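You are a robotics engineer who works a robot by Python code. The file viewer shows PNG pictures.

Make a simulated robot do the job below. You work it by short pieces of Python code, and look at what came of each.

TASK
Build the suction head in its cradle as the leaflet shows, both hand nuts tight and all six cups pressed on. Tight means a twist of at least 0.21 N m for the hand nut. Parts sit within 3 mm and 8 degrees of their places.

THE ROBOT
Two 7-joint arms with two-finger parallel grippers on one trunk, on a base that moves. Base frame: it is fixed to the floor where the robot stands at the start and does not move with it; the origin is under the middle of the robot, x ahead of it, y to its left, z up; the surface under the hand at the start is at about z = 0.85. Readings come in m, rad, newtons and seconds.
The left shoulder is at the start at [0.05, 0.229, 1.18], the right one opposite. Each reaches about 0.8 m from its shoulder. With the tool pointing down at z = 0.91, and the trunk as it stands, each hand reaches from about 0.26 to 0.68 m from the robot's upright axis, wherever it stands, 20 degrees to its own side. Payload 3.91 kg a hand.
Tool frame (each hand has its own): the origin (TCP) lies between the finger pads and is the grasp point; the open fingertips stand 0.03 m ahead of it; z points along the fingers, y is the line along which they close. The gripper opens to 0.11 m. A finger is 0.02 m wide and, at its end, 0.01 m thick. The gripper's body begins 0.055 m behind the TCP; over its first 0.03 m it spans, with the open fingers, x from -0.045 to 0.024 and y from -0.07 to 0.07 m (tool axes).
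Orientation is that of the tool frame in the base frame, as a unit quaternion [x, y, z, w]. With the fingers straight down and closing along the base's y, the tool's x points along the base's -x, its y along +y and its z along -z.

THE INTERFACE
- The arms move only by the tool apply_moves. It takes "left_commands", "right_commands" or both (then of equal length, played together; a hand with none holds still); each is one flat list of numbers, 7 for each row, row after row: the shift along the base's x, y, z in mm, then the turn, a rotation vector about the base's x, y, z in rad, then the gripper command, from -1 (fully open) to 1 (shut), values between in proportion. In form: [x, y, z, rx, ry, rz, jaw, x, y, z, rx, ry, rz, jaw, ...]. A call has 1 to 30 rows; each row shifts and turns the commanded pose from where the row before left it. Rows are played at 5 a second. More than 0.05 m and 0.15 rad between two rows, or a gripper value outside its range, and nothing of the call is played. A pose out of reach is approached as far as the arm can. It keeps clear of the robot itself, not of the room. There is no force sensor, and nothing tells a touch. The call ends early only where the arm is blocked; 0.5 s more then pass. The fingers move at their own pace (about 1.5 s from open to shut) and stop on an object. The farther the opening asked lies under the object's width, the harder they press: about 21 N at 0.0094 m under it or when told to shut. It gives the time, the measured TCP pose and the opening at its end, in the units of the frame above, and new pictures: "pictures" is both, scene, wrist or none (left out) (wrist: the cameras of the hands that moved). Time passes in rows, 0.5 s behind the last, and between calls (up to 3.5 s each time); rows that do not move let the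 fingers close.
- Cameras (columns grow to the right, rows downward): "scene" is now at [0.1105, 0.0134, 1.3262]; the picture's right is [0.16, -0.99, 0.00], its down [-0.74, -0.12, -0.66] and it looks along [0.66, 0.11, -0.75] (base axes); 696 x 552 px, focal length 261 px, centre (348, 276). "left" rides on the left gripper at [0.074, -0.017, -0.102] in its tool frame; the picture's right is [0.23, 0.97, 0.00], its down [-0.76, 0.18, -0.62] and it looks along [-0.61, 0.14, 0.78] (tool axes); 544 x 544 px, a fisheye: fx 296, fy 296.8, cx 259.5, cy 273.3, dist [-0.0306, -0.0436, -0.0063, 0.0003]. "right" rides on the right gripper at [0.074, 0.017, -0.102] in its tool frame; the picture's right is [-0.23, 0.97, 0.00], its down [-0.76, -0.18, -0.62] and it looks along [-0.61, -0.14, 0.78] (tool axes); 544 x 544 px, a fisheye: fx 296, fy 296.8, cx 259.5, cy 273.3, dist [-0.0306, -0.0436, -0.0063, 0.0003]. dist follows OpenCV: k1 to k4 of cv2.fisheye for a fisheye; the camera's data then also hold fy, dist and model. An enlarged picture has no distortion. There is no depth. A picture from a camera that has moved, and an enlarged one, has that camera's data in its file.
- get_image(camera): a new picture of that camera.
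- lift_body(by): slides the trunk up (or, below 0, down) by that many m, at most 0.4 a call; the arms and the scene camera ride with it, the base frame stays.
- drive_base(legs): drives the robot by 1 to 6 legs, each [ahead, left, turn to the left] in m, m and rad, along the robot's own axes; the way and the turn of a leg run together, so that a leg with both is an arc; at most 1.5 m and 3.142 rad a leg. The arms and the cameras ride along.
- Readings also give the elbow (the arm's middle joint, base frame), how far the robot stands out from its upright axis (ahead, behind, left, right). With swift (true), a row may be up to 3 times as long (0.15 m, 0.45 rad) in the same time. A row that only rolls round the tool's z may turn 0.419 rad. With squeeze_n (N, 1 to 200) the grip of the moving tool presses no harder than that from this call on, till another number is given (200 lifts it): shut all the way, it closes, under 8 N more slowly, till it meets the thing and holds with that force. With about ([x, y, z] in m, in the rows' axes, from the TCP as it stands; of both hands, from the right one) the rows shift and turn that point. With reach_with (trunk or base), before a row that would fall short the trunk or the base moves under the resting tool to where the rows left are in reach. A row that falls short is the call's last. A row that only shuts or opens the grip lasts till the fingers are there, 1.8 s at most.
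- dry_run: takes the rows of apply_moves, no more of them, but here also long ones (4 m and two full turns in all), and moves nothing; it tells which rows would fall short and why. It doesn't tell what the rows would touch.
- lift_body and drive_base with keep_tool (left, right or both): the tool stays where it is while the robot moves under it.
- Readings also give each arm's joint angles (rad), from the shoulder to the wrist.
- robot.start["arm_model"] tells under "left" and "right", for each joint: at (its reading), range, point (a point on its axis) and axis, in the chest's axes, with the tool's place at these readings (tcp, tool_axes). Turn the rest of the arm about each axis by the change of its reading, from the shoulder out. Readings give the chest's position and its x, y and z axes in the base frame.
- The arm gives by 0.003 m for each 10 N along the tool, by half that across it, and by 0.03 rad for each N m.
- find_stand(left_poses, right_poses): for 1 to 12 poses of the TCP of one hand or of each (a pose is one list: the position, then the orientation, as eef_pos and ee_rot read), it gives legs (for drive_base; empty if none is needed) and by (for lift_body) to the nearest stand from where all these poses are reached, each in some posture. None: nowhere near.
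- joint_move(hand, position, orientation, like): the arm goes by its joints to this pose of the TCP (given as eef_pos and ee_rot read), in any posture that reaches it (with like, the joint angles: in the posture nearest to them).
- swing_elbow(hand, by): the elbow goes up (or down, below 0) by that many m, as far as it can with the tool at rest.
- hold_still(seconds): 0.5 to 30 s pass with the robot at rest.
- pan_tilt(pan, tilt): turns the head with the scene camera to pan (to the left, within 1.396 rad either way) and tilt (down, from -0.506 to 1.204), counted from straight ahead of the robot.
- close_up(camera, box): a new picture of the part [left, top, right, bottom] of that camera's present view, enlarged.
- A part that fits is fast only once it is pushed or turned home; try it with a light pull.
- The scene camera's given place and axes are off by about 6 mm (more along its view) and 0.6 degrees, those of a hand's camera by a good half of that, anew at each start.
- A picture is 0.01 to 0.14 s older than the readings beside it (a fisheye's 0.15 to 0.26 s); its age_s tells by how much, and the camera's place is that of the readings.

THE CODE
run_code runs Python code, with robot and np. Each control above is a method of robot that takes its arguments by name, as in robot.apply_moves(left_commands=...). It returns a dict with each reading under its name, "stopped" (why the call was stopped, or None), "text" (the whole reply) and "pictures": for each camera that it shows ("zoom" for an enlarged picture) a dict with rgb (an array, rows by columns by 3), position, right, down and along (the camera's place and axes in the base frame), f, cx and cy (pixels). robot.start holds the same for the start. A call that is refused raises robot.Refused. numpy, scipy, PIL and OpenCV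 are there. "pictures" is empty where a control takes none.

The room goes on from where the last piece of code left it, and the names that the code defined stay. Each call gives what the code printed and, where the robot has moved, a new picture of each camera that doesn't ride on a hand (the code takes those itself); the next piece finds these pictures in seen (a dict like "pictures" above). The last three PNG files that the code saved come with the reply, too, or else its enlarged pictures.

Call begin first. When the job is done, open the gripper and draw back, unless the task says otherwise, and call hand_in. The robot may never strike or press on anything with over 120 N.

Request:
begin()

```text
The code runs in /workdir/runs/start0.
t: 0.0
left_eef_pos: [0.3945, 0.2321, 1.184]
left_ee_rot: [0.0, 1.0, 0.001, 0.0]
left_gripper_width: 0.1098
left_joint angles: [1.838, 0.895, -1.257, 1.864, 1.908, -2.011, 1.073]
left_elbow: [0.2489, 0.4585, 1.2422]
right_eef_pos: [0.3281, -0.1291, 1.1149]
right_ee_rot: [0.003, 1.0, 0.001, 0.0]
right_gripper_width: 0.1096
right_joint angles: [1.585, 0.67, -1.121, 2.171, -1.29, 1.937, -1.583]
right_elbow: [0.3057, -0.4075, 1.1911]
trunk travel left (down, up): [-0.4, 0.103]
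robot x, y, heading: [0.0004, 0.001, 0.004]
stands out: [0.441, 0.295, 0.527, 0.476]
chest position: [0.001, -0.0004, 1.1797]
chest axes: [[1.0, 0.0, 0.0], [0.0, 1.0, 0.0], [0.0, 0.0, 1.0]]
head pan, tilt: [0.162, 0.845]
at 0 s; pictures: scene
```

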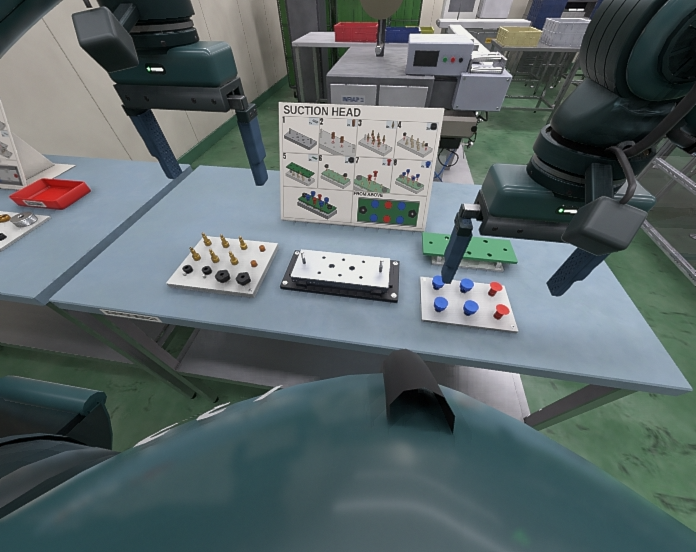

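```python
from PIL import Image
import numpy as np
print(robot.start.keys())
print(robot.start['arm_model'])
def save(p,name):
    Image.fromarray(p['rgb']).save(name)
r=robot.close_up(camera='scene',box=[270,95,450,235]); save(r['pictures']['zoom'],'a.png')
print(r['text'])
print({k:v for k,v in r['pictures']['zoom'].items() if k!='rgb'}, r['pictures']['zoom']['rgb'].shape)
r=robot.close_up(camera='scene',box=[160,210,290,310]); save(r['pictures']['zoom'],'b.png')
r=robot.close_up(camera='scene',box=[275,225,405,325]); save(r['pictures']['zoom'],'c.png')
```

```text
dict_keys(['stopped', 'text', 't', 'left_eef_pos', 'left_ee_rot', 'left_gripper_width', 'left_joint angles', 'left_elbow', 'right_eef_pos', 'right_ee_rot', 'right_gripper_width', 'right_joint angles', 'right_elbow', 'trunk travel left (down, up)', 'robot x, y, heading', 'stands out', 'chest position', 'chest axes', 'head pan, tilt', 'pictures', 'arm_model'])
{'left': {'at': [1.83713, 0.89466, -1.25699, 1.86401, 1.90852, -2.0101, 1.07338], 'range': [[-1.15192, 2.96706], [-0.40143, 2.56563], [-2.56563, 2.56563], [0.03491, 2.51327], [-2.86234, 2.86234], [-2.00713, 2.00713], [-3.00197, 3.00197]], 'point': [[0.05, 0.1646, 0.0], [0.05, 0.229, 0.0], [0.1061, 0.3015, 0.0153], [0.2499, 0.4589, 0.0609], [0.3066, 0.394, 0.1076], [0.395, 0.2318, 0.1942], [0.395, 0.2319, 0.1392]], 'axis': [[0.0, -1.0, 0.0], [-0.2631, 0.0, 0.9648], [-0.6037, -0.78, -0.1647], [0.4825, -0.1931, -0.8543], [-0.433, 0.7952, -0.4244], [-0.8782, -0.4783, -0.0001], [0.0004, -0.0009, 1.0]], 'slides': [False, False, False, False, False, False, False], 'tcp': [0.3949, 0.232, 0.0042], 'tool_axes': [[-1.0, -0.0013, 0.0004], [-0.0013, 1.0, 0.0009], [-0.0004, 0.0009, -1.0]]}, 'right': {'at': [1.58389, 0.67073, -1.11963, 2.17102, -1.28997, 1.93714, -1.58354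], 'range': [[-1.15192, 2.96706], [-0.40143, 2.56563], [-2.56563, 2.56563], [0.03491, 2.51327], [-2.86234, 2.86234], [-2.00713, 2.00713], [-3.00197, 3.00197]], 'point': [[0.05, -0.1646, 0.0], [0.05, -0.229, 0.0], [0.1228, -0.2868, 0.001], [0.3039, -0.4076, 0.012], [0.3245, -0.3203, 0.0518], [0.3274, -0.13, 0.1252], [0.3274, -0.1299, 0.0702]], 'axis': [[0.0, -1.0, 0.0], [0.0131, 0.0, -0.9999], [0.7833, -0.6215, 0.0103], [-0.2827, -0.3415, 0.8963], [0.0143, 0.9329, 0.36], [-0.9999, 0.0154, -0.0002], [0.0003, 0.0018, -1.0]], 'slides': [False, False, False, False, False, False, False], 'tcp': [0.3274, -0.1297, -0.0648], 'tool_axes': [[-1.0, 0.0028, -0.0003], [0.0028, 1.0, 0.0018], [0.0003, 0.0018, -1.0]]}}
3.87 times; it has an f, cx and cy of its own
{'position': array([0.1105, 0.0134, 1.3262]), 'right': array([ 0.1622, -0.9868,  0.    ]), 'down': array([-0.738 , -0.1213, -0.6638]), 'along': array([ 0.655 ,  0.1077, -0.7479]), 'f': 1008.8, 'cx': 301.6, 'cy': 705.2, 'age_s': 0.048} (552, 696, 3)
at 0 s; pictures: a.png, b.png, c.png
```

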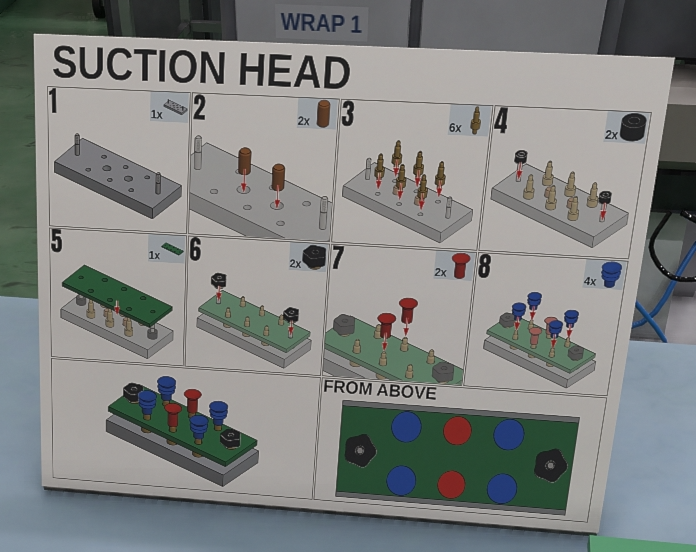

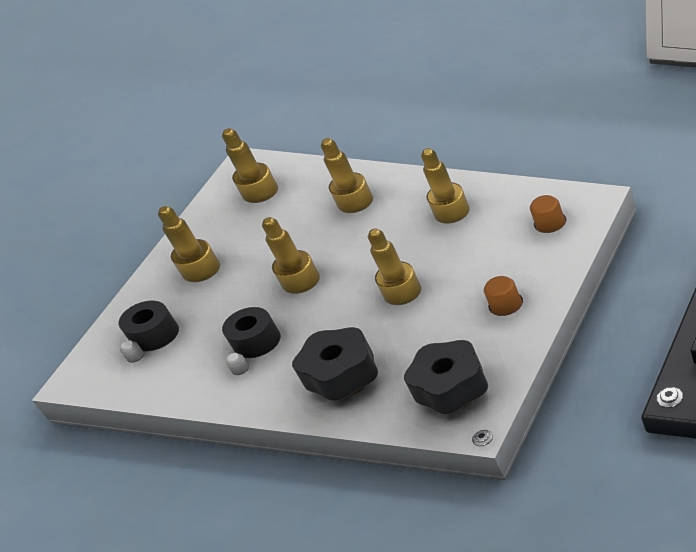

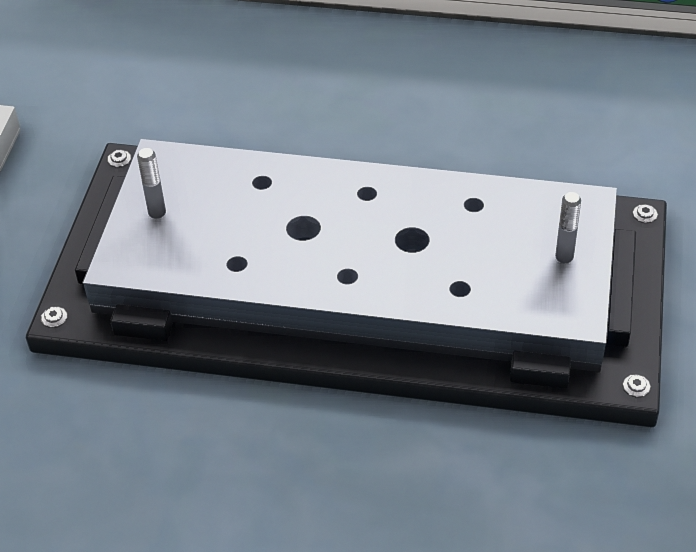

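```python
r=robot.close_up(camera='scene',box=[278,112,366,182]); save(r['pictures']['zoom'],'a.png')
r=robot.close_up(camera='scene',box=[350,112,440,196]); save(r['pictures']['zoom'],'b.png')
r=robot.close_up(camera='scene',box=[405,220,535,340]); save(r['pictures']['zoom'],'c.png')
```

```text
at 0 s; pictures: a.png, b.png, c.png
```

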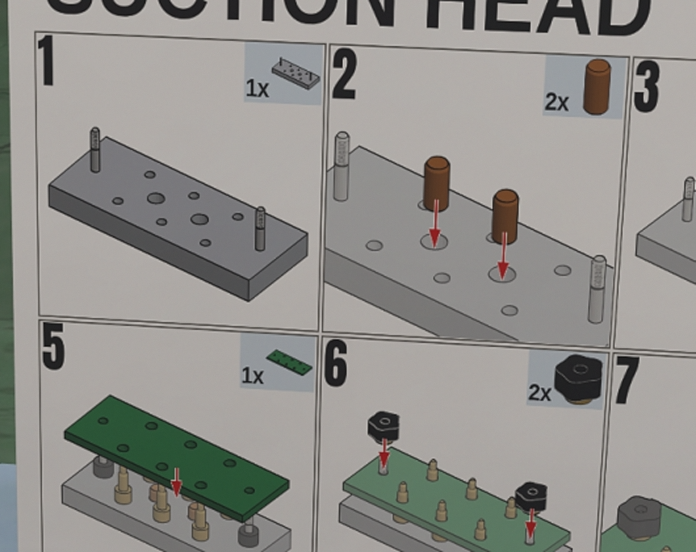

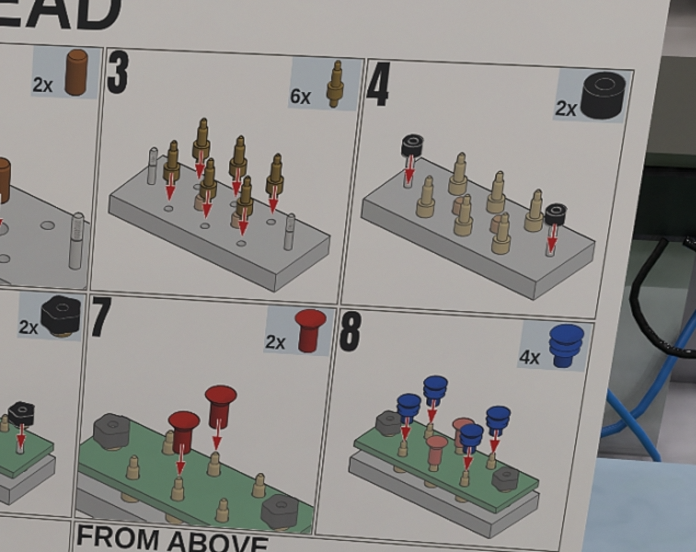

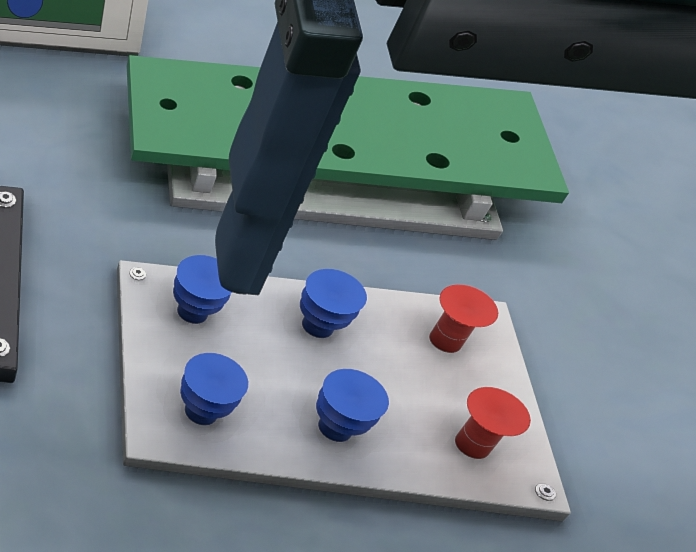

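```python
import time, cv2
from scipy.spatial.transform import Rotation as Rot
def ray(p,u,v):
    if 'dist' in p and p.get('dist') is not None:
        K=np.array([[p['f'],0,p['cx']],[0,p['fy'],p['cy']],[0,0,1]])
        x,y=cv2.fisheye.undistortPoints(np.array([[[u,v]]],float),K,np.array(p['dist'],float)).ravel()
    else:
        x=(u-p['cx'])/p['f']; y=(v-p['cy'])/p.get('fy',p['f'])
    d=p['along']+x*p['right']+y*p['down']
    return np.array(p['position']),d/np.linalg.norm(d)
def onz(p,u,v,z):
    o,d=ray(p,u,v); return o+d*(z-o[2])/d[2]
s=robot.start['pictures']['scene']
for n,(u,v,z) in dict(plate=(340,268,.885),tray=(223,265,.865),cups=(468,303,.865),green=(469,248,.885),edge1=(50,302,.85),edge2=(690,390,.85),leaf1=(281,221,.85),leaf2=(425,231,.85),leaft=(279,102,1.08)).items(): print(n,onz(s,u,v,z))
r=robot.get_image(camera='left'); save(r['pictures']['left'],'a.png'); print({k:v for k,v in r['pictures']['left'].items() if k!='rgb'}); print(r.keys(), r['text'])
r=robot.get_image(camera='right'); save(r['pictures']['right'],'b.png')
```

```text
plate [0.51841346 0.09931655 0.885     ]
tray [0.50026339 0.38855511 0.865     ]
cups [ 0.47943344 -0.18920393  0.865     ]
green [ 0.6382677 -0.2062931  0.885    ]
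edge1 [0.34226133 0.7286701  0.85      ]
edge2 [ 0.36061005 -0.55497055  0.85      ]
leaf1 [0.71277349 0.31627795 0.85      ]
leaf2 [ 0.73461994 -0.10885474  0.85      ]
leaft [1.0013232  0.37606919 1.08      ]
{'position': array([0.3204, 0.2144, 1.2858]), 'right': array([-2.296e-01,  9.732e-01, -4.000e-04]), 'down': array([0.7609, 0.1797, 0.6235]), 'along': array([ 0.6069,  0.1428, -0.7818]), 'f': 296.0, 'cx': 259.5, 'cy': 273.3, 'fy': 296.8, 'dist': array([-0.0306, -0.0436, -0.0063,  0.0003]), 'model': 'fisheye', 'age_s': 0.203}
dict_keys(['stopped', 'text', 'taken', 'pictures']) taken
at 0 s; pictures: a.png, b.png
```

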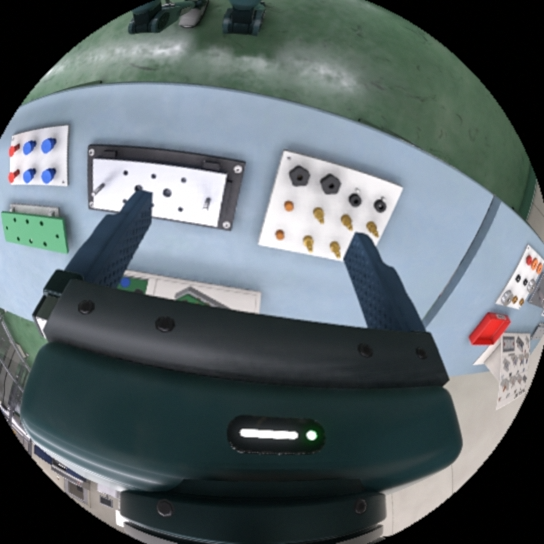

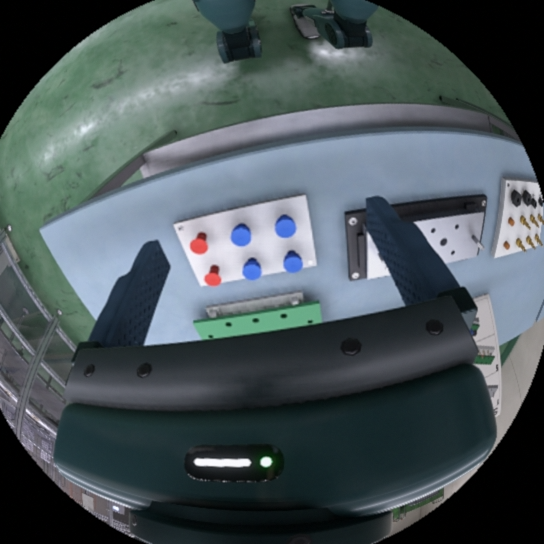

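```python
import pickle
R0=Rot.from_quat([0,1,0,0])
ST={'r':robot.start}
CMD={h:dict(p=np.array(robot.start[h+'_eef_pos'],float),R=Rot.from_quat(robot.start[h+'_ee_rot']),j=-1.0) for h in ('left','right')}
def meas(h):
    r=ST['r']; return np.array(r[h+'_eef_pos'],float),Rot.from_quat(r[h+'_ee_rot'])
def width(h): return ST['r'][h+'_gripper_width']
def jaw(w): return float(np.clip(1-w/0.055,-1,1))
def ori(yaw=0,pitch=0,roll=0):
    # yaw about base z (deg), pitch about base y, roll about base x, before yaw
    return Rot.from_euler('z',yaw,degrees=True)*Rot.from_euler('y',pitch,degrees=True)*Rot.from_euler('x',roll,degrees=True)*R0
def rows_to(h,p=None,R=None,j=None,v=0.025,w=0.12,nmin=1):
    c=CMD[h]
    p=c['p'] if p is None else np.array(p,float); R=c['R'] if R is None else R; j=c['j'] if j is None else j
    d=p-c['p']; rv=(R*c['R'].inv()).as_rotvec()
    n=int(max(nmin,np.ceil(np.linalg.norm(d)/v-1e-9),np.ceil(np.linalg.norm(rv)/w-1e-9)))
    return [list(d/n*1000)+list(rv/n)+[j] for _ in range(n)],p,R,j
def play(h,rows,**kw):
    r=None
    for i in range(0,len(rows),30):
        ch=rows[i:i+30]
        r=robot.apply_moves(**{h+'_commands':[float(x) for row in ch for x in row]},**kw)
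        ST['r']=r
        for row in ch:
            CMD[h]['p']=CMD[h]['p']+np.array(row[:3])/1000; CMD[h]['R']=Rot.from_rotvec(row[3:6])*CMD[h]['R']; CMD[h]['j']=row[6]
        if r['stopped']:
            print('STOPPED',r['stopped']); print(r['text'])
            CMD[h]['p'],CMD[h]['R']=meas(h)
            break
    return r
def mv(h,p=None,R=None,j=None,v=0.025,w=0.12,nmin=1,quiet=False,**kw):
    rows,p,R,j=rows_to(h,p,R,j,v,w,nmin)
    r=play(h,rows,**kw)
    if not quiet: rep(h)
    return r
def rep(h):
    mp,mR=meas(h)
    print(h,'t=%.1f'%ST['r']['t'],'pos',np.round(mp*1000,1),'err',np.round((mp-CMD[h]['p'])*1000,1),'rerr(mrad)',np.round((mR*CMD[h]['R'].inv()).as_rotvec()*1000,1),'w %.1f'%(width(h)*1000))
r=mv('left',[0.47,0.12,1.03],ori(0))
print(r['text'])
r=robot.get_image(camera='left'); save(r['pictures']['left'],'a.png')
r=robot.close_up(camera='left',box=[130,130,390,350]); save(r['pictures']['zoom'],'b.png'); print(r['text'],{k:v for k,v in r['pictures']['zoom'].items() if k!='rgb'},r['pictures']['zoom']['rgb'].shape)
```

```text
left t=2.3 pos [ 472.3  120.8 1029.1] err [ 2.3  0.8 -0.9] rerr(mrad) [2. 0. 0.] w 109.8
t: 2.3
left_eef_pos: [0.4723, 0.1208, 1.0291]
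left_ee_rot: [0.0, 1.0, 0.001, 0.0]
left_gripper_width: 0.1098
left_joint angles: [1.66, 0.569, -1.562, 1.676, 1.653, -1.621, 1.11]
left_elbow: [0.3248, 0.3804, 1.2022]
right_eef_pos: [0.328, -0.129, 1.115]
right_ee_rot: [0.002, 1.0, 0.001, 0.0]
right_gripper_width: 0.1096
right_joint angles: [1.588, 0.668, -1.117, 2.168, -1.286, 1.939, -1.583]
right_elbow: [0.3001, -0.408, 1.1909]
left joints allow a turn about the tool's z of: [4.014, -1.92]
trunk travel left (down, up): [-0.4, 0.103]
robot x, y, heading: [0.0004, 0.001, 0.004]
stands out: [0.518, 0.295, 0.439, 0.476]
chest position: [-0.0005, -0.0003, 1.178]
chest axes: [[1.0, 0.0, 0.0001], [0.0, 1.0, -0.0001], [-0.0001, 0.0001, 1.0]]
head pan, tilt: [0.162, 0.845]
1.73 times; it has an f, cx and cy of its own {'position': array([0.3983, 0.1026, 1.1306]), 'right': array([-2.311e-01,  9.729e-01,  9.000e-04]), 'down': array([0.7624, 0.1806, 0.6215]), 'along': array([ 0.6044,  0.1443, -0.7835]), 'f': 512.4, 'cx': 270.6, 'cy': 347.7, 'age_s': 0.2} (544, 544, 3)
at 2 s; pictures: scene, a.png, b.png
```

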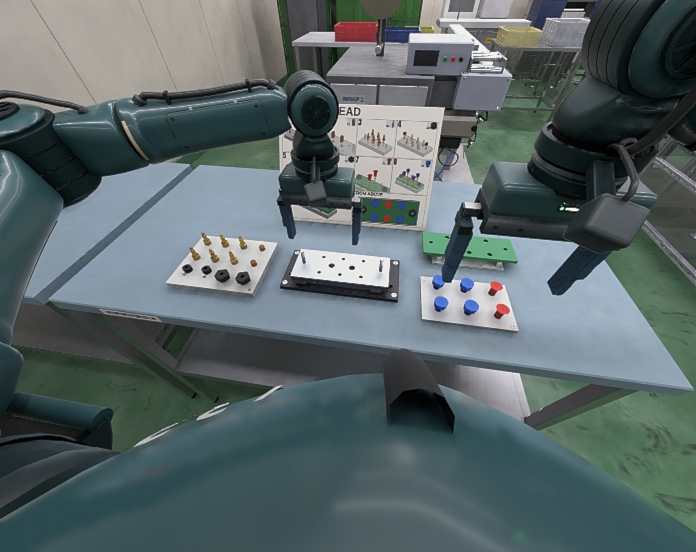

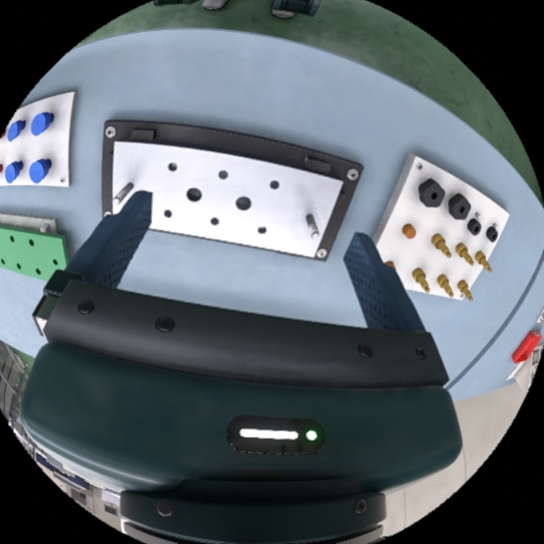

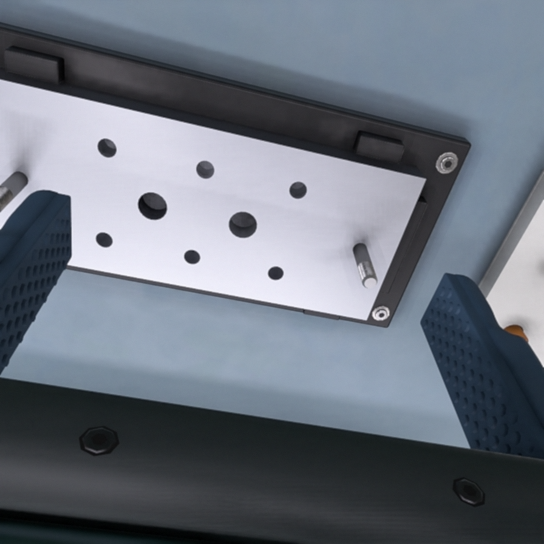

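```python
CAL={'left':np.zeros(6),'right':np.zeros(6),'scene':np.zeros(6)}
def campose(p,cal=None):
    Rm=np.stack([p['right'],p['down'],p['along']],1)
    U,_,Vt=np.linalg.svd(Rm); Rm=U@Vt
    o=np.array(p['position'],float)
    if cal is None: cal=CAL.get(p.get('cam'),np.zeros(6))
    return o+Rm@cal[:3], Rm@Rot.from_rotvec(cal[3:6]).as_matrix()
def proj(p,P,cal=None):
    o,Rm=campose(p,cal); P=np.asarray(P,float)
    c=(P-o)@Rm
    x=c[...,0]/c[...,2]; y=c[...,1]/c[...,2]
    if p.get('dist') is not None:
        k=p['dist']; rr=np.hypot(c[...,0],c[...,1]); th=np.arctan2(rr,c[...,2])
        td=th*(1+k[0]*th**2+k[1]*th**4+k[2]*th**6+k[3]*th**8)
        x=td*c[...,0]/np.maximum(rr,1e-12); y=td*c[...,1]/np.maximum(rr,1e-12)
    return np.stack([p['f']*x+p['cx'],p.get('fy',p['f'])*y+p['cy']],-1)
def ray(p,u,v,cal=None):
    o,Rm=campose(p,cal)
    if p.get('dist') is not None:
        K=np.array([[p['f'],0,p['cx']],[0,p['fy'],p['cy']],[0,0,1]])
        x,y=cv2.fisheye.undistortPoints(np.array([[[u,v]]],float),K,np.array(p['dist'],float)).ravel()
    else:
        x=(u-p['cx'])/p['f']; y=(v-p['cy'])/p.get('fy',p['f'])
    d=Rm@np.array([x,y,1.]); return o,d/np.linalg.norm(d)
def tri(obs):
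    A=np.zeros((3,3)); b=np.zeros(3); rs=[ray(p,u,v) for p,u,v in obs]
    for o,d in rs:
        M=np.eye(3)-np.outer(d,d); A+=M; b+=M@o
    X=np.linalg.solve(A,b)
    return X,[round(1000*np.linalg.norm(np.cross(X-o,d)),2) for o,d in rs]
def full(cam):
    p=robot.get_image(camera=cam)['pictures'][cam]; p['cam']=cam
    if cam!='scene': p['tcp']=meas(cam); p['cmd']=(CMD[cam]['p'].copy(),CMD[cam]['R'])
    return p
def zoom(cam,P,half,pf=None):
    if pf is None: pf=full(cam)
    u,v=proj(pf,P); H,W=pf['rgb'].shape[:2]
    hv=half*H/W
    u=np.clip(u,half,W-half); v=np.clip(v,hv,H-hv)
    box=[int(round(u-half)),int(round(v-hv)),int(round(u+half)),int(round(v+hv))]
    p=robot.close_up(camera=cam,box=box)['pictures']['zoom']; p['cam']=cam
    if cam!='scene': p['tcp']=meas(cam); p['cmd']=(CMD[cam]['p'].copy(),CMD[cam]['R'])
    return p
def ortho(p,c,sx,sy,res=0.0002):
    # top view: image up=+x, left=+y ; c=(x,y,z)
    nx=int(sx/res); ny=int(sy/res)
    X=c[0]-(np.arange(nx)-(nx-1)/2)*res; Y=c[1]-(np.arange(ny)-(ny-1)/2)*res
    G=np.stack(np.broadcast_arrays(X[:,None],Y[None,:],np.full((nx,ny),c[2])),-1)
    uv=proj(p,G).astype(np.float32)
    return cv2.remap(p['rgb'],uv[...,0],uv[...,1],cv2.INTER_LINEAR),G
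def mosaic(ims,name,cols=2):
    ims=[i['rgb'] if isinstance(i,dict) else i for i in ims]
    H=max(i.shape[0] for i in ims); W=max(i.shape[1] for i in ims)
    rows=(len(ims)+cols-1)//cols
    M=np.zeros((H*rows,W*cols,3),np.uint8)
    for k,i in enumerate(ims): M[(k//cols)*H:(k//cols)*H+i.shape[0],(k%cols)*W:(k%cols)*W+i.shape[1]]=i
    Image.fromarray(M).save(name)
PC=np.array([0.518,0.10,0.885])
DL=[]
poses=[((0.47,0.10,1.03),(0,0,0)),((0.47,0.10,0.98),(0,0,0)),((0.51,0.10,0.98),(0,0,0)),((0.43,0.10,1.0),(0,0,0)),
       ((0.49,0.13,1.0),(-45,0,0)),((0.52,0.14,0.99),(-85,0,0)),((0.49,0.07,1.0),(45,0,0)),((0.52,0.08,0.99),(80,0,0)),
       ((0.52,0.10,1.0),(0,20,0)),((0.48,0.15,1.0),(0,0,-20)),((0.48,0.06,1.0),(0,0,15))]
for pp,oo in poses:
    mv('left',pp,ori(*oo))
    DL.append(zoom('left',PC,85))
mosaic([cv2.resize(d['rgb'],(360,360)) for d in DL],'a.png',4)
```

```text
left t=3.0 pos [ 471.8   98.8 1028.5] err [ 1.8 -1.2 -1.5] rerr(mrad) [2. 0. 0.] w 109.8
left t=3.7 pos [472.2 100.3 979.2] err [ 2.2  0.3 -0.8] rerr(mrad) [2. 0. 0.] w 109.8
left t=4.5 pos [510.9  99.  980. ] err [ 0.9 -1.   0. ] rerr(mrad) [ 0.  0. -2.] w 109.8
left t=5.8 pos [432.5  99.7 999.9] err [ 2.5 -0.3 -0.1] rerr(mrad) [ 0. -2.  2.] w 109.8
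left t=7.7 pos [ 489.6  128.4 1000.5] err [-0.4 -1.6  0.5] rerr(mrad) [0.8 1.8 1.4] w 109.8
left t=9.3 pos [520.6 140.  989.2] err [ 0.6 -0.  -0.8] rerr(mrad) [-0.1  2.8 -3.8] w 109.8
left t=13.4 pos [491.   69.3 998.9] err [ 1.  -0.7 -1.1] rerr(mrad) [ 3.7  1.5 -3.2] w 109.8
left t=15.1 pos [519.7  80.1 989.3] err [-0.3  0.1 -0.7] rerr(mrad) [ 2.8 -0.2  0.4] w 109.8
left t=17.9 pos [519.4 100.3 999.7] err [-0.6  0.3 -0.3] rerr(mrad) [-0.3  2.6 -2. ] w 109.8
left t=19.3 pos [ 481.1  150.6 1000.2] err [1.1 0.6 0.2] rerr(mrad) [ 3.3 -2.3 -1.6] w 109.8
left t=21.0 pos [ 480.6   61.1 1000.4] err [0.6 1.1 0.4] rerr(mrad) [1.1 1.2 6.2] w 109.8
at 21 s; pictures: scene, a.png
```

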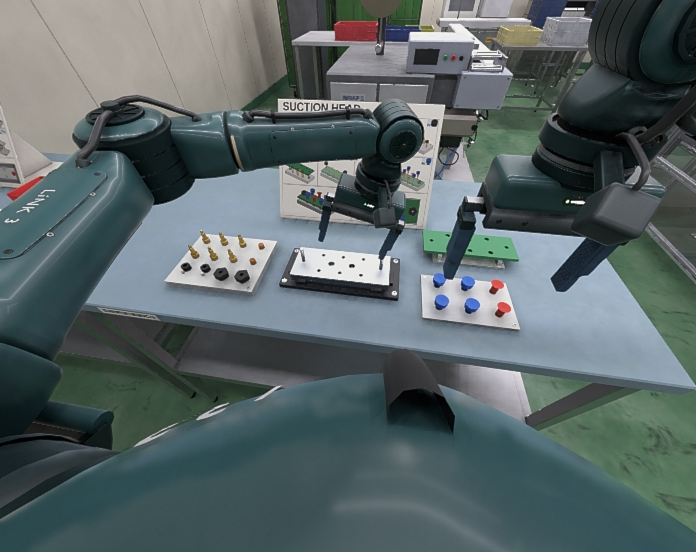

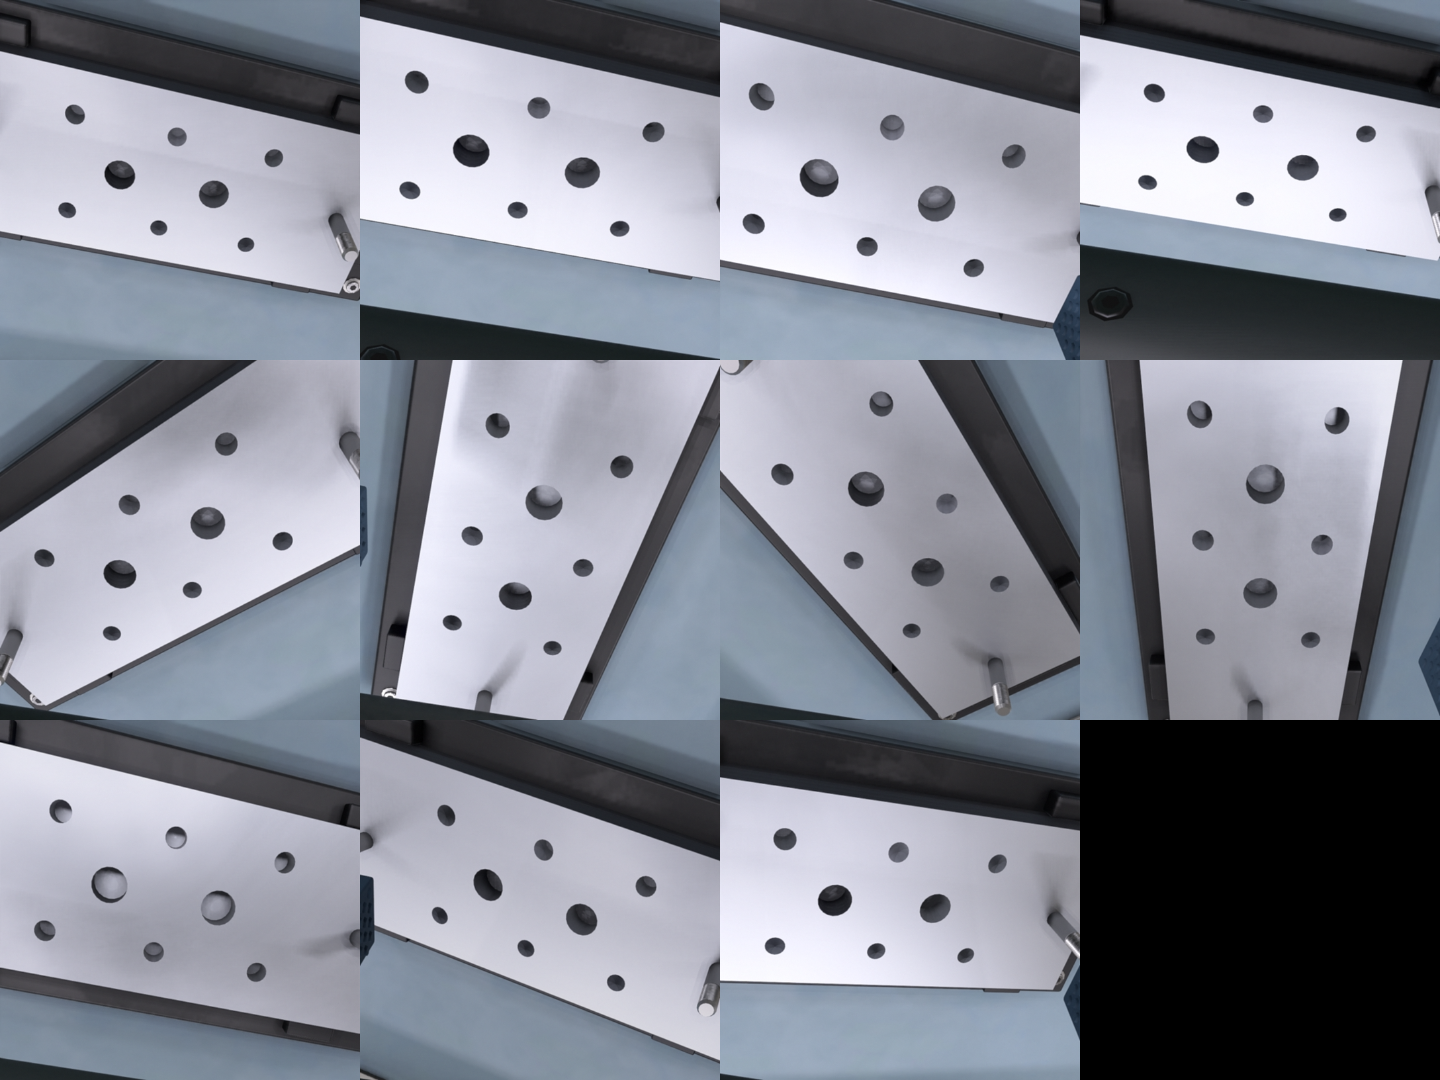

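```python
from scipy.optimize import least_squares
from scipy.ndimage import map_coordinates, gaussian_filter
k=544/360
v0=[(75,114),(177,136),(273,158),(67,210),(158,228),(245,244),(119,174),(213,194)]
v2=[(42,96),(172,127),(293,156),(33,224),(147,246),(253,268),(99,178),(216,203)]
v5=[(92,262),(112,175),(137,65),(192,288),(223,207),(261,106),(155,236),(184,142)]
H0=[]
for a,b,c in zip(v0,v2,v5):
    X,e=tri([(DL[0],a[0]*k,a[1]*k),(DL[2],b[0]*k,b[1]*k),(DL[5],c[0]*k,c[1]*k)]); H0.append(X); print(np.round(X*1000,1),e)
H0=np.array(H0)
def fit_hole(p,c,r,search=0.005,sign=1,res=0.0001,gray=None):
    # find a circle of radius ~r in plane z=c[2] near c ; sign=+1: darker inside
    S=2*(r+search+0.002)
    im,G=ortho(p,c,S,S,res)
    g=im.astype(np.float32).mean(2) if gray is None else gray(im.astype(np.float32))
    g=gaussian_filter(g,2)
    gy,gx=np.gradient(g)
    n=g.shape[0]; rp=r/res
    kk=int(rp+4); yy,xx=np.mgrid[-kk:kk+1,-kk:kk+1]; rr=np.hypot(xx,yy)+1e-9
    ring=np.exp(-((rr-rp)/2.5)**2)
    m=np.hypot(gx,gy)+0.5
    sc=sign*(cv2.filter2D(gx/np.sqrt(m),-1,(ring*xx/rr).astype(np.float32))+cv2.filter2D(gy/np.sqrt(m),-1,(ring*yy/rr).astype(np.float32)))
    Y,X=np.mgrid[:n,:n]; sc[np.hypot(X-(n-1)/2,Y-(n-1)/2)>search/res]=-1e9
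    cy,cx=np.unravel_index(np.argmax(sc),sc.shape); cx=float(cx); cy=float(cy); R=rp
    th=np.linspace(0,2*np.pi,72,endpoint=False)
    for it,wd in enumerate((8,5)):
        t=np.arange(-wd,wd+.01,0.25)
        px=cx+(R+t[None])*np.cos(th)[:,None]; py=cy+(R+t[None])*np.sin(th)[:,None]
        d=sign*np.gradient(map_coordinates(g,[py,px],order=3,mode='nearest'),axis=1)
        i=d.argmax(1); wgt=d.max(1); ok=wgt>0.25*np.median(wgt)
        ex=px[np.arange(72),i][ok]; ey=py[np.arange(72),i][ok]
        if ok.sum()<10: return None,0,9
        s=least_squares(lambda q:np.hypot(ex-q[0],ey-q[1])-q[2],[cx,cy,R],loss='cauchy',f_scale=0.7)
        cx,cy,R=s.x
    P=np.array([c[0]-(cy-(n-1)/2)*res,c[1]-(cx-(n-1)/2)*res,c[2]])
    return P,R*res,np.median(np.abs(s.fun))*res
H0[:,2]=H0[:,2].mean()
for i in (0,1,5):
    for j in range(8):
        P,R,e=fit_hole(DL[i],H0[j],0.0044 if j<6 else 0.0075,0.008)
        print(i,j,np.round(P*1000,1),round(R*1000,2),round(e*1000,3))
```

```text
[489.6  44.8 878.3] [np.float64(1.92), np.float64(3.46), np.float64(5.12)]
[489.9  92.1 876.7] [np.float64(1.65), np.float64(3.36), np.float64(4.73)]
[490.1 139.8 876.1] [np.float64(1.69), np.float64(3.06), np.float64(4.46)]
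[538.7  45.  879.8] [np.float64(1.66), np.float64(3.55), np.float64(4.99)]
[539.3  92.2 877.8] [np.float64(1.81), np.float64(3.04), np.float64(4.63)]
[539.6 139.7 876.7] [np.float64(1.47), np.float64(3.2), np.float64(4.26)]
[514.4  68.3 878.1] [np.float64(1.74), np.float64(3.43), np.float64(4.75)]
[514.9 115.9 876.5] [np.float64(1.66), np.float64(3.02), np.float64(4.41)]
0 0 [491.4  43.  877.5] 4.46 0.002
0 1 [490.9  90.7 877.5] 4.47 0.002
0 2 [490.4 138.3 877.5] 4.44 0.002
0 3 [541.2  43.3 877.5] 4.44 0.022
0 4 [540.6  91.  877.5] 4.43 0.021
0 5 [540.  138.6 877.5] 4.41 0.013
0 6 [516.   67.  877.5] 7.49 0.024
0 7 [515.5 114.7 877.5] 7.48 0.023
1 0 [487.3  44.8 877.5] 4.3 0.001
1 1 [486.8  90.7 877.5] 4.3 0.002
1 2 [486.4 136.4 877.5] 4.27 0.001
1 3 [535.2  45.  877.5] 4.29 0.002
1 4 [534.6  91.  877.5] 4.27 0.004
1 5 [534.  136.7 877.5] 4.25 0.022
1 6 [511.   67.9 877.5] 7.22 0.023
1 7 [510.5 113.7 877.5] 7.2 0.022
5 0 [485.5  47.5 877.5] 4.41 0.002
5 1 [486.   95.1 877.5] 4.44 0.002
5 2 [486.6 142.6 877.5] 4.46 0.023
5 3 [534.9  47.4 877.5] 4.41 0.023
5 4 [535.4  94.8 877.5] 4.42 0.023
5 5 [536.  142.2 877.5] 4.43 0.002
5 6 [510.5  71.2 877.5] 7.46 0.025
5 7 [511.  118.7 877.5] 7.49 0.025
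at 21 s; pictures: none, as the robot has not moved
```

```python
def detect(p,H,search=0.009):
    out={}
    for j in range(len(H)):
        uv=proj(p,H[j])
        if not (25<uv[0]<519 and 25<uv[1]<519): continue
        P,R,e=fit_hole(p,H[j],0.0044 if j<6 else 0.0074,search)
        if P is None or e>0.00006 or abs(R/(0.0044 if j<6 else 0.0074)-1)>0.12: continue
        out[j]=proj(p,P)
    return out
OL=[detect(p,H0,0.012) for p in DL]
print([len(o) for o in OL])
def bundle(D,O,cam,H,fixH=False):
    def res(q):
        Hh=H if fixH else np.c_[q[6:22].reshape(8,2),np.full(8,q[22])]
        out=[]
        for p,o in zip(D,O):
            for j,uv in o.items():
                out+=list((proj(p,Hh[j],q[:6])-uv)/p['f']*np.linalg.norm(Hh[j]-p['position'])*1000)
        return np.array(out)
    q0=np.r_[CAL[cam],H[:,:2].ravel(),H[0,2]]
    s=least_squares(res,q0,x_scale=0.001,loss='soft_l1',f_scale=1.0)
    q=s.x; Hh=H if fixH else np.c_[q[6:22].reshape(8,2),np.full(8,q[22])]
    i=0
    for o in O:
        rr=s.fun[i:i+2*len(o)].reshape(-1,2); i+=2*len(o); print(len(o),np.round(rr.mean(0),2),np.round(rr.std(0),2))
    return q[:6],Hh
c,H1=bundle(DL,OL,'left',H0)
print(np.round(c*1000,2)); print(np.round(H1*1000,2))
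```

```text
[8, 8, 8, 8, 8, 8, 8, 8, 8, 8, 8]
8 [0.67 0.11] [0.25 0.21]
8 [0.12 2.74] [0.78 0.43]
8 [ 0.04 -0.85] [0.34 0.2 ]
8 [-0.67 -0.46] [0.27 0.24]
8 [ 0.16 -0.41] [0.19 0.13]
8 [0.76 1.57] [0.67 0.3 ]
8 [-0.08  0.18] [0.42 0.35]
8 [-0.43  0.41] [0.24 0.36]
8 [ 0.98 -0.94] [0.28 0.41]
8 [-0.21  0.67] [0.12 0.04]
8 [-1.21 -1.81] [0.09 0.2 ]
[  4.38   8.81 -28.05  -1.55  -2.98   7.24]
[[486.77  42.19 885.83]
 [486.8   93.93 885.83]
 [486.91 145.64 885.83]
 [540.71  42.11 885.83]
 [540.66  93.88 885.83]
 [540.71 145.57 885.83]
 [513.71  68.06 885.83]
 [513.75 119.75 885.83]]
at 21 s; pictures: none, as the robot has not moved
```

```python
def hold(s=0.5):
    ST['r']=robot.hold_still(seconds=s); return ST['r']
def test():
    p=zoom('left',PC,85); o=detect(p,H0,0.012)
    print(ST['r']['t'],np.round(p['position']*1000,1),p['along'],p['age_s'],np.round(np.mean([onz2(p,*uv,0.8775) for uv in o.values()],0)*1000,2),len(o), np.round(o[6],2),p['cx'],p['cy'])
def onz2(p,u,v,z):
    o,d=ray(p,u,v); return o+d*(z-o[2])/d[2]
onz=onz2
test(); hold(1); rep('left'); test()
mv('left',(0.47,0.10,0.98),ori(0)); test(); test()
for i in range(3):
    hold(0.5); rep('left'); test()
```

```text
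21.0 [ 406.    16.5 1094.5] [ 0.6054  0.3447 -0.7174] 0.195 [517.09  94.69 877.5 ] 8 [173.44 272.53] 277.0 462.0
left t=22.0 pos [480.5  61.  999.9] err [ 0.5  1.  -0.1] rerr(mrad) [-1.2 -0.8  5.9] w 109.8
22.0 [ 405.4   16.9 1093.6] [ 0.6069  0.3397 -0.7185] 0.194 [515.72  93.02 877.5 ] 8 [165.57 266.76] 270.0 458.9
left t=23.0 pos [470.5  99.  979.5] err [ 0.5 -1.  -0.5] rerr(mrad) [-2. -4. -0.] w 109.8
23.0 [ 394.2   80.7 1080.4] [ 0.6108  0.1415 -0.779 ] 0.192 [514.32  89.63 877.5 ] 8 [156.65 235.58] 311.3 380.3
23.0 [ 394.2   80.7 1080.4] [ 0.6108  0.1415 -0.779 ] 0.192 [514.32  89.63 877.5 ] 8 [156.65 235.61] 311.3 380.3
left t=23.5 pos [470.5  99.2 979.4] err [ 0.5 -0.8 -0.6] rerr(mrad) [-0. -2.  2.] w 109.8
23.5 [ 394.3   80.7 1080.3] [ 0.6099  0.143  -0.7795] 0.201 [514.68  90.86 877.5 ] 8 [159.67 238.08] 311.3 380.3
left t=24.0 pos [470.6  99.2 979.5] err [ 0.6 -0.8 -0.5] rerr(mrad) [-0. -2.  2.] w 109.8
24.0 [ 394.5   82.  1080.9] [ 0.6096  0.1437 -0.7796] 0.21 [514.93  92.4  877.5 ] 8 [166.88 241.27] 318.2 383.8
left t=24.5 pos [470.6  99.2 979.6] err [ 0.6 -0.8 -0.4] rerr(mrad) [-0. -2.  2.] w 109.8
24.5 [ 394.5   81.9 1080.9] [ 0.6096  0.1436 -0.7795] 0.22 [514.96  92.34 877.5 ] 8 [167.1  241.39] 318.2 383.8
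at 24 s; pictures: scene, 060_zoom.png, 063_zoom.png, 066_zoom.png
```

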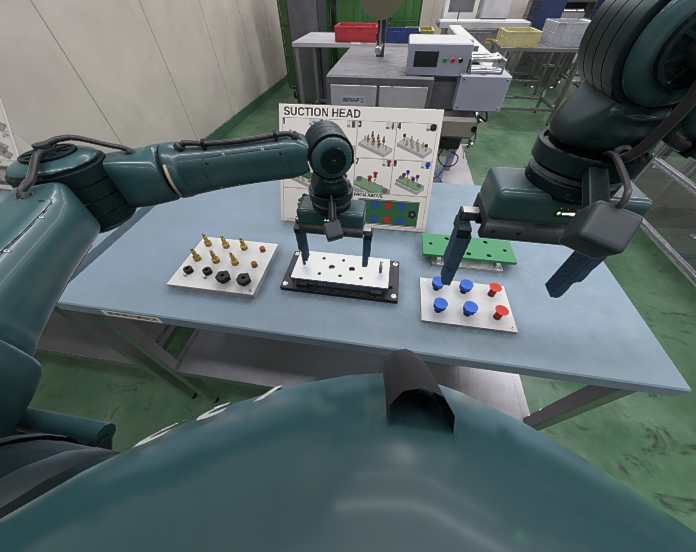

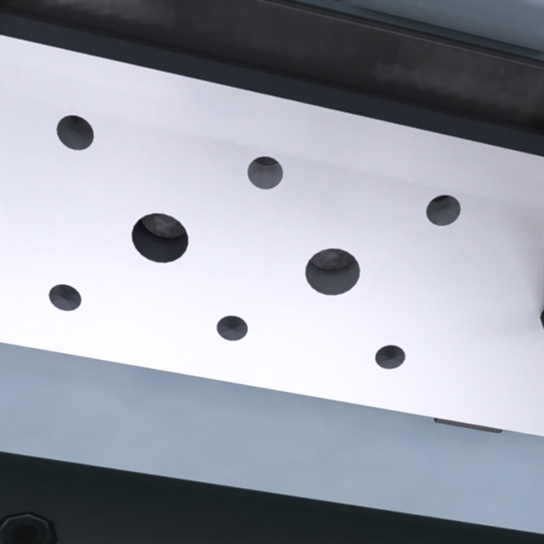

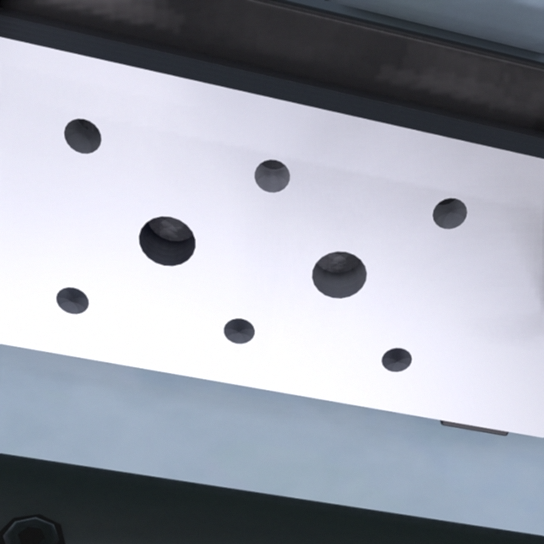

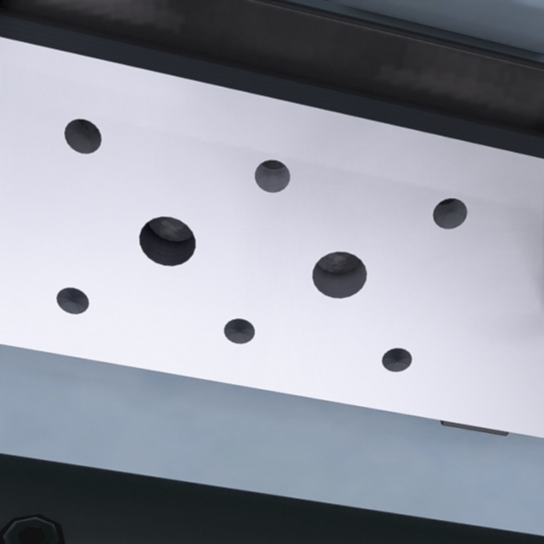

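```python
t0=time.time()
DL=[]
poses=[((0.47,0.10,1.06),(0,0,0)),((0.47,0.09,0.97),(0,0,0)),((0.52,0.10,0.97),(0,0,0)),((0.43,0.10,1.0),(0,0,0)),
       ((0.49,0.13,1.0),(-45,0,0)),((0.515,0.12,0.975),(-88,0,0)),((0.515,0.17,1.05),(-88,0,0)),((0.49,0.07,1.0),(45,0,0)),((0.515,0.08,0.975),(88,0,0)),((0.515,0.04,1.04),(88,0,0)),
       ((0.52,0.10,1.0),(0,20,0)),((0.48,0.15,1.0),(0,0,-20)),((0.48,0.06,1.0),(0,0,15)),((0.49,0.10,0.97),(0,0,0))]
PC=np.array([0.514,0.093,0.878])
for pp,oo in poses:
    mv('left',pp,ori(*oo),quiet=True); hold(1.0); rep('left')
    DL.append(zoom('left',PC,95))
OL=[detect(p,H0,0.012) for p in DL]
c,H1=bundle(DL,OL,'left',H0)
print(np.round(c*1000,2)); print(np.round(H1*1000,2)); print(time.time()-t0)
mosaic([cv2.resize(d['rgb'],(272,272)) for d in DL],'a.png',5)
```

```text
left t=26.8 pos [ 470.7  100.  1058.9] err [ 0.7  0.  -1.1] rerr(mrad) [ 0. -2.  2.] w 109.8
left t=29.1 pos [470.7  89.6 967.8] err [ 0.7 -0.4 -2.2] rerr(mrad) [ 0. -2.  2.] w 109.8
left t=31.1 pos [521.1  99.6 967.9] err [ 1.1 -0.4 -2.1] rerr(mrad) [0. 0. 4.] w 109.8
left t=33.4 pos [430.5 100.4 997.3] err [ 0.5  0.4 -2.7] rerr(mrad) [0. 2. 4.] w 109.8
left t=36.1 pos [490.5 131.8 998.6] err [ 0.5  1.8 -1.4] rerr(mrad) [-1.1  2.6  1.4] w 109.8
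left t=38.9 pos [516.8 120.4 974.4] err [ 1.8  0.4 -0.6] rerr(mrad) [1.4 1.4 4.7] w 109.8
left t=41.0 pos [ 516.2  169.4 1048.9] err [ 1.2 -0.6 -1.1] rerr(mrad) [1.4 1.4 4.7] w 109.8
left t=46.5 pos [491.8  69.2 998.7] err [ 1.8 -0.8 -1.3] rerr(mrad) [-2.3  5.5 -3.2] w 109.8
left t=49.2 pos [517.   79.6 973.7] err [ 2.  -0.4 -1.3] rerr(mrad) [4.3 1.3 3.8] w 109.8
left t=51.4 pos [ 518.3   40.3 1036.6] err [ 3.3  0.3 -3.4] rerr(mrad) [4.3 1.3 3.8] w 109.8
left t=55.7 pos [522.3 101.8 998.5] err [ 2.3  1.8 -1.5] rerr(mrad) [ 1.6  0.6 -2.3] w 109.8
left t=58.2 pos [482.3 151.8 999.7] err [ 2.3  1.8 -0.3] rerr(mrad) [3.3 0.7 3.9] w 109.8
left t=61.0 pos [480.6  61.  998.3] err [ 0.6  1.  -1.7] rerr(mrad) [-0.9  3.4  4.5] w 109.8
left t=63.1 pos [493.5 100.  969.6] err [ 3.5  0.  -0.4] rerr(mrad) [-2.  2. -2.] w 109.8
8 [-0.14  0.09] [0.23 0.12]
8 [-0.33 -0.09] [0.13 0.08]
8 [ 0.14 -0.87] [0.17 0.09]
8 [-0.27 -0.15] [0.14 0.08]
8 [1.06 0.22] [0.15 0.07]
8 [-1.27 -0.13] [0.02 0.02]
8 [0.32 0.12] [0.05 0.07]
8 [-0.83 -0.06] [0.1 0.1]
8 [0.18 0.47] [0.05 0.09]
8 [ 0.27 -0.42] [0.07 0.11]
8 [ 1.11 -0.06] [0.06 0.02]
8 [-0.48  0.32] [0.08 0.04]
8 [-0.73 -0.01] [0.09 0.06]
8 [1.25 0.45] [0.1  0.05]
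[  2.23   3.87 -10.88  -2.39   5.19   8.52]
[[489.36  46.17 882.02]
 [489.33  95.14 882.02]
 [489.3  144.1  882.02]
 [540.36  46.22 882.02]
 [540.32  95.2  882.02]
 [540.29 144.15 882.02]
 [514.83  70.69 882.02]
 [514.81 119.65 882.02]]
100.59683561325073
at 63 s; pictures: scene, a.png
```

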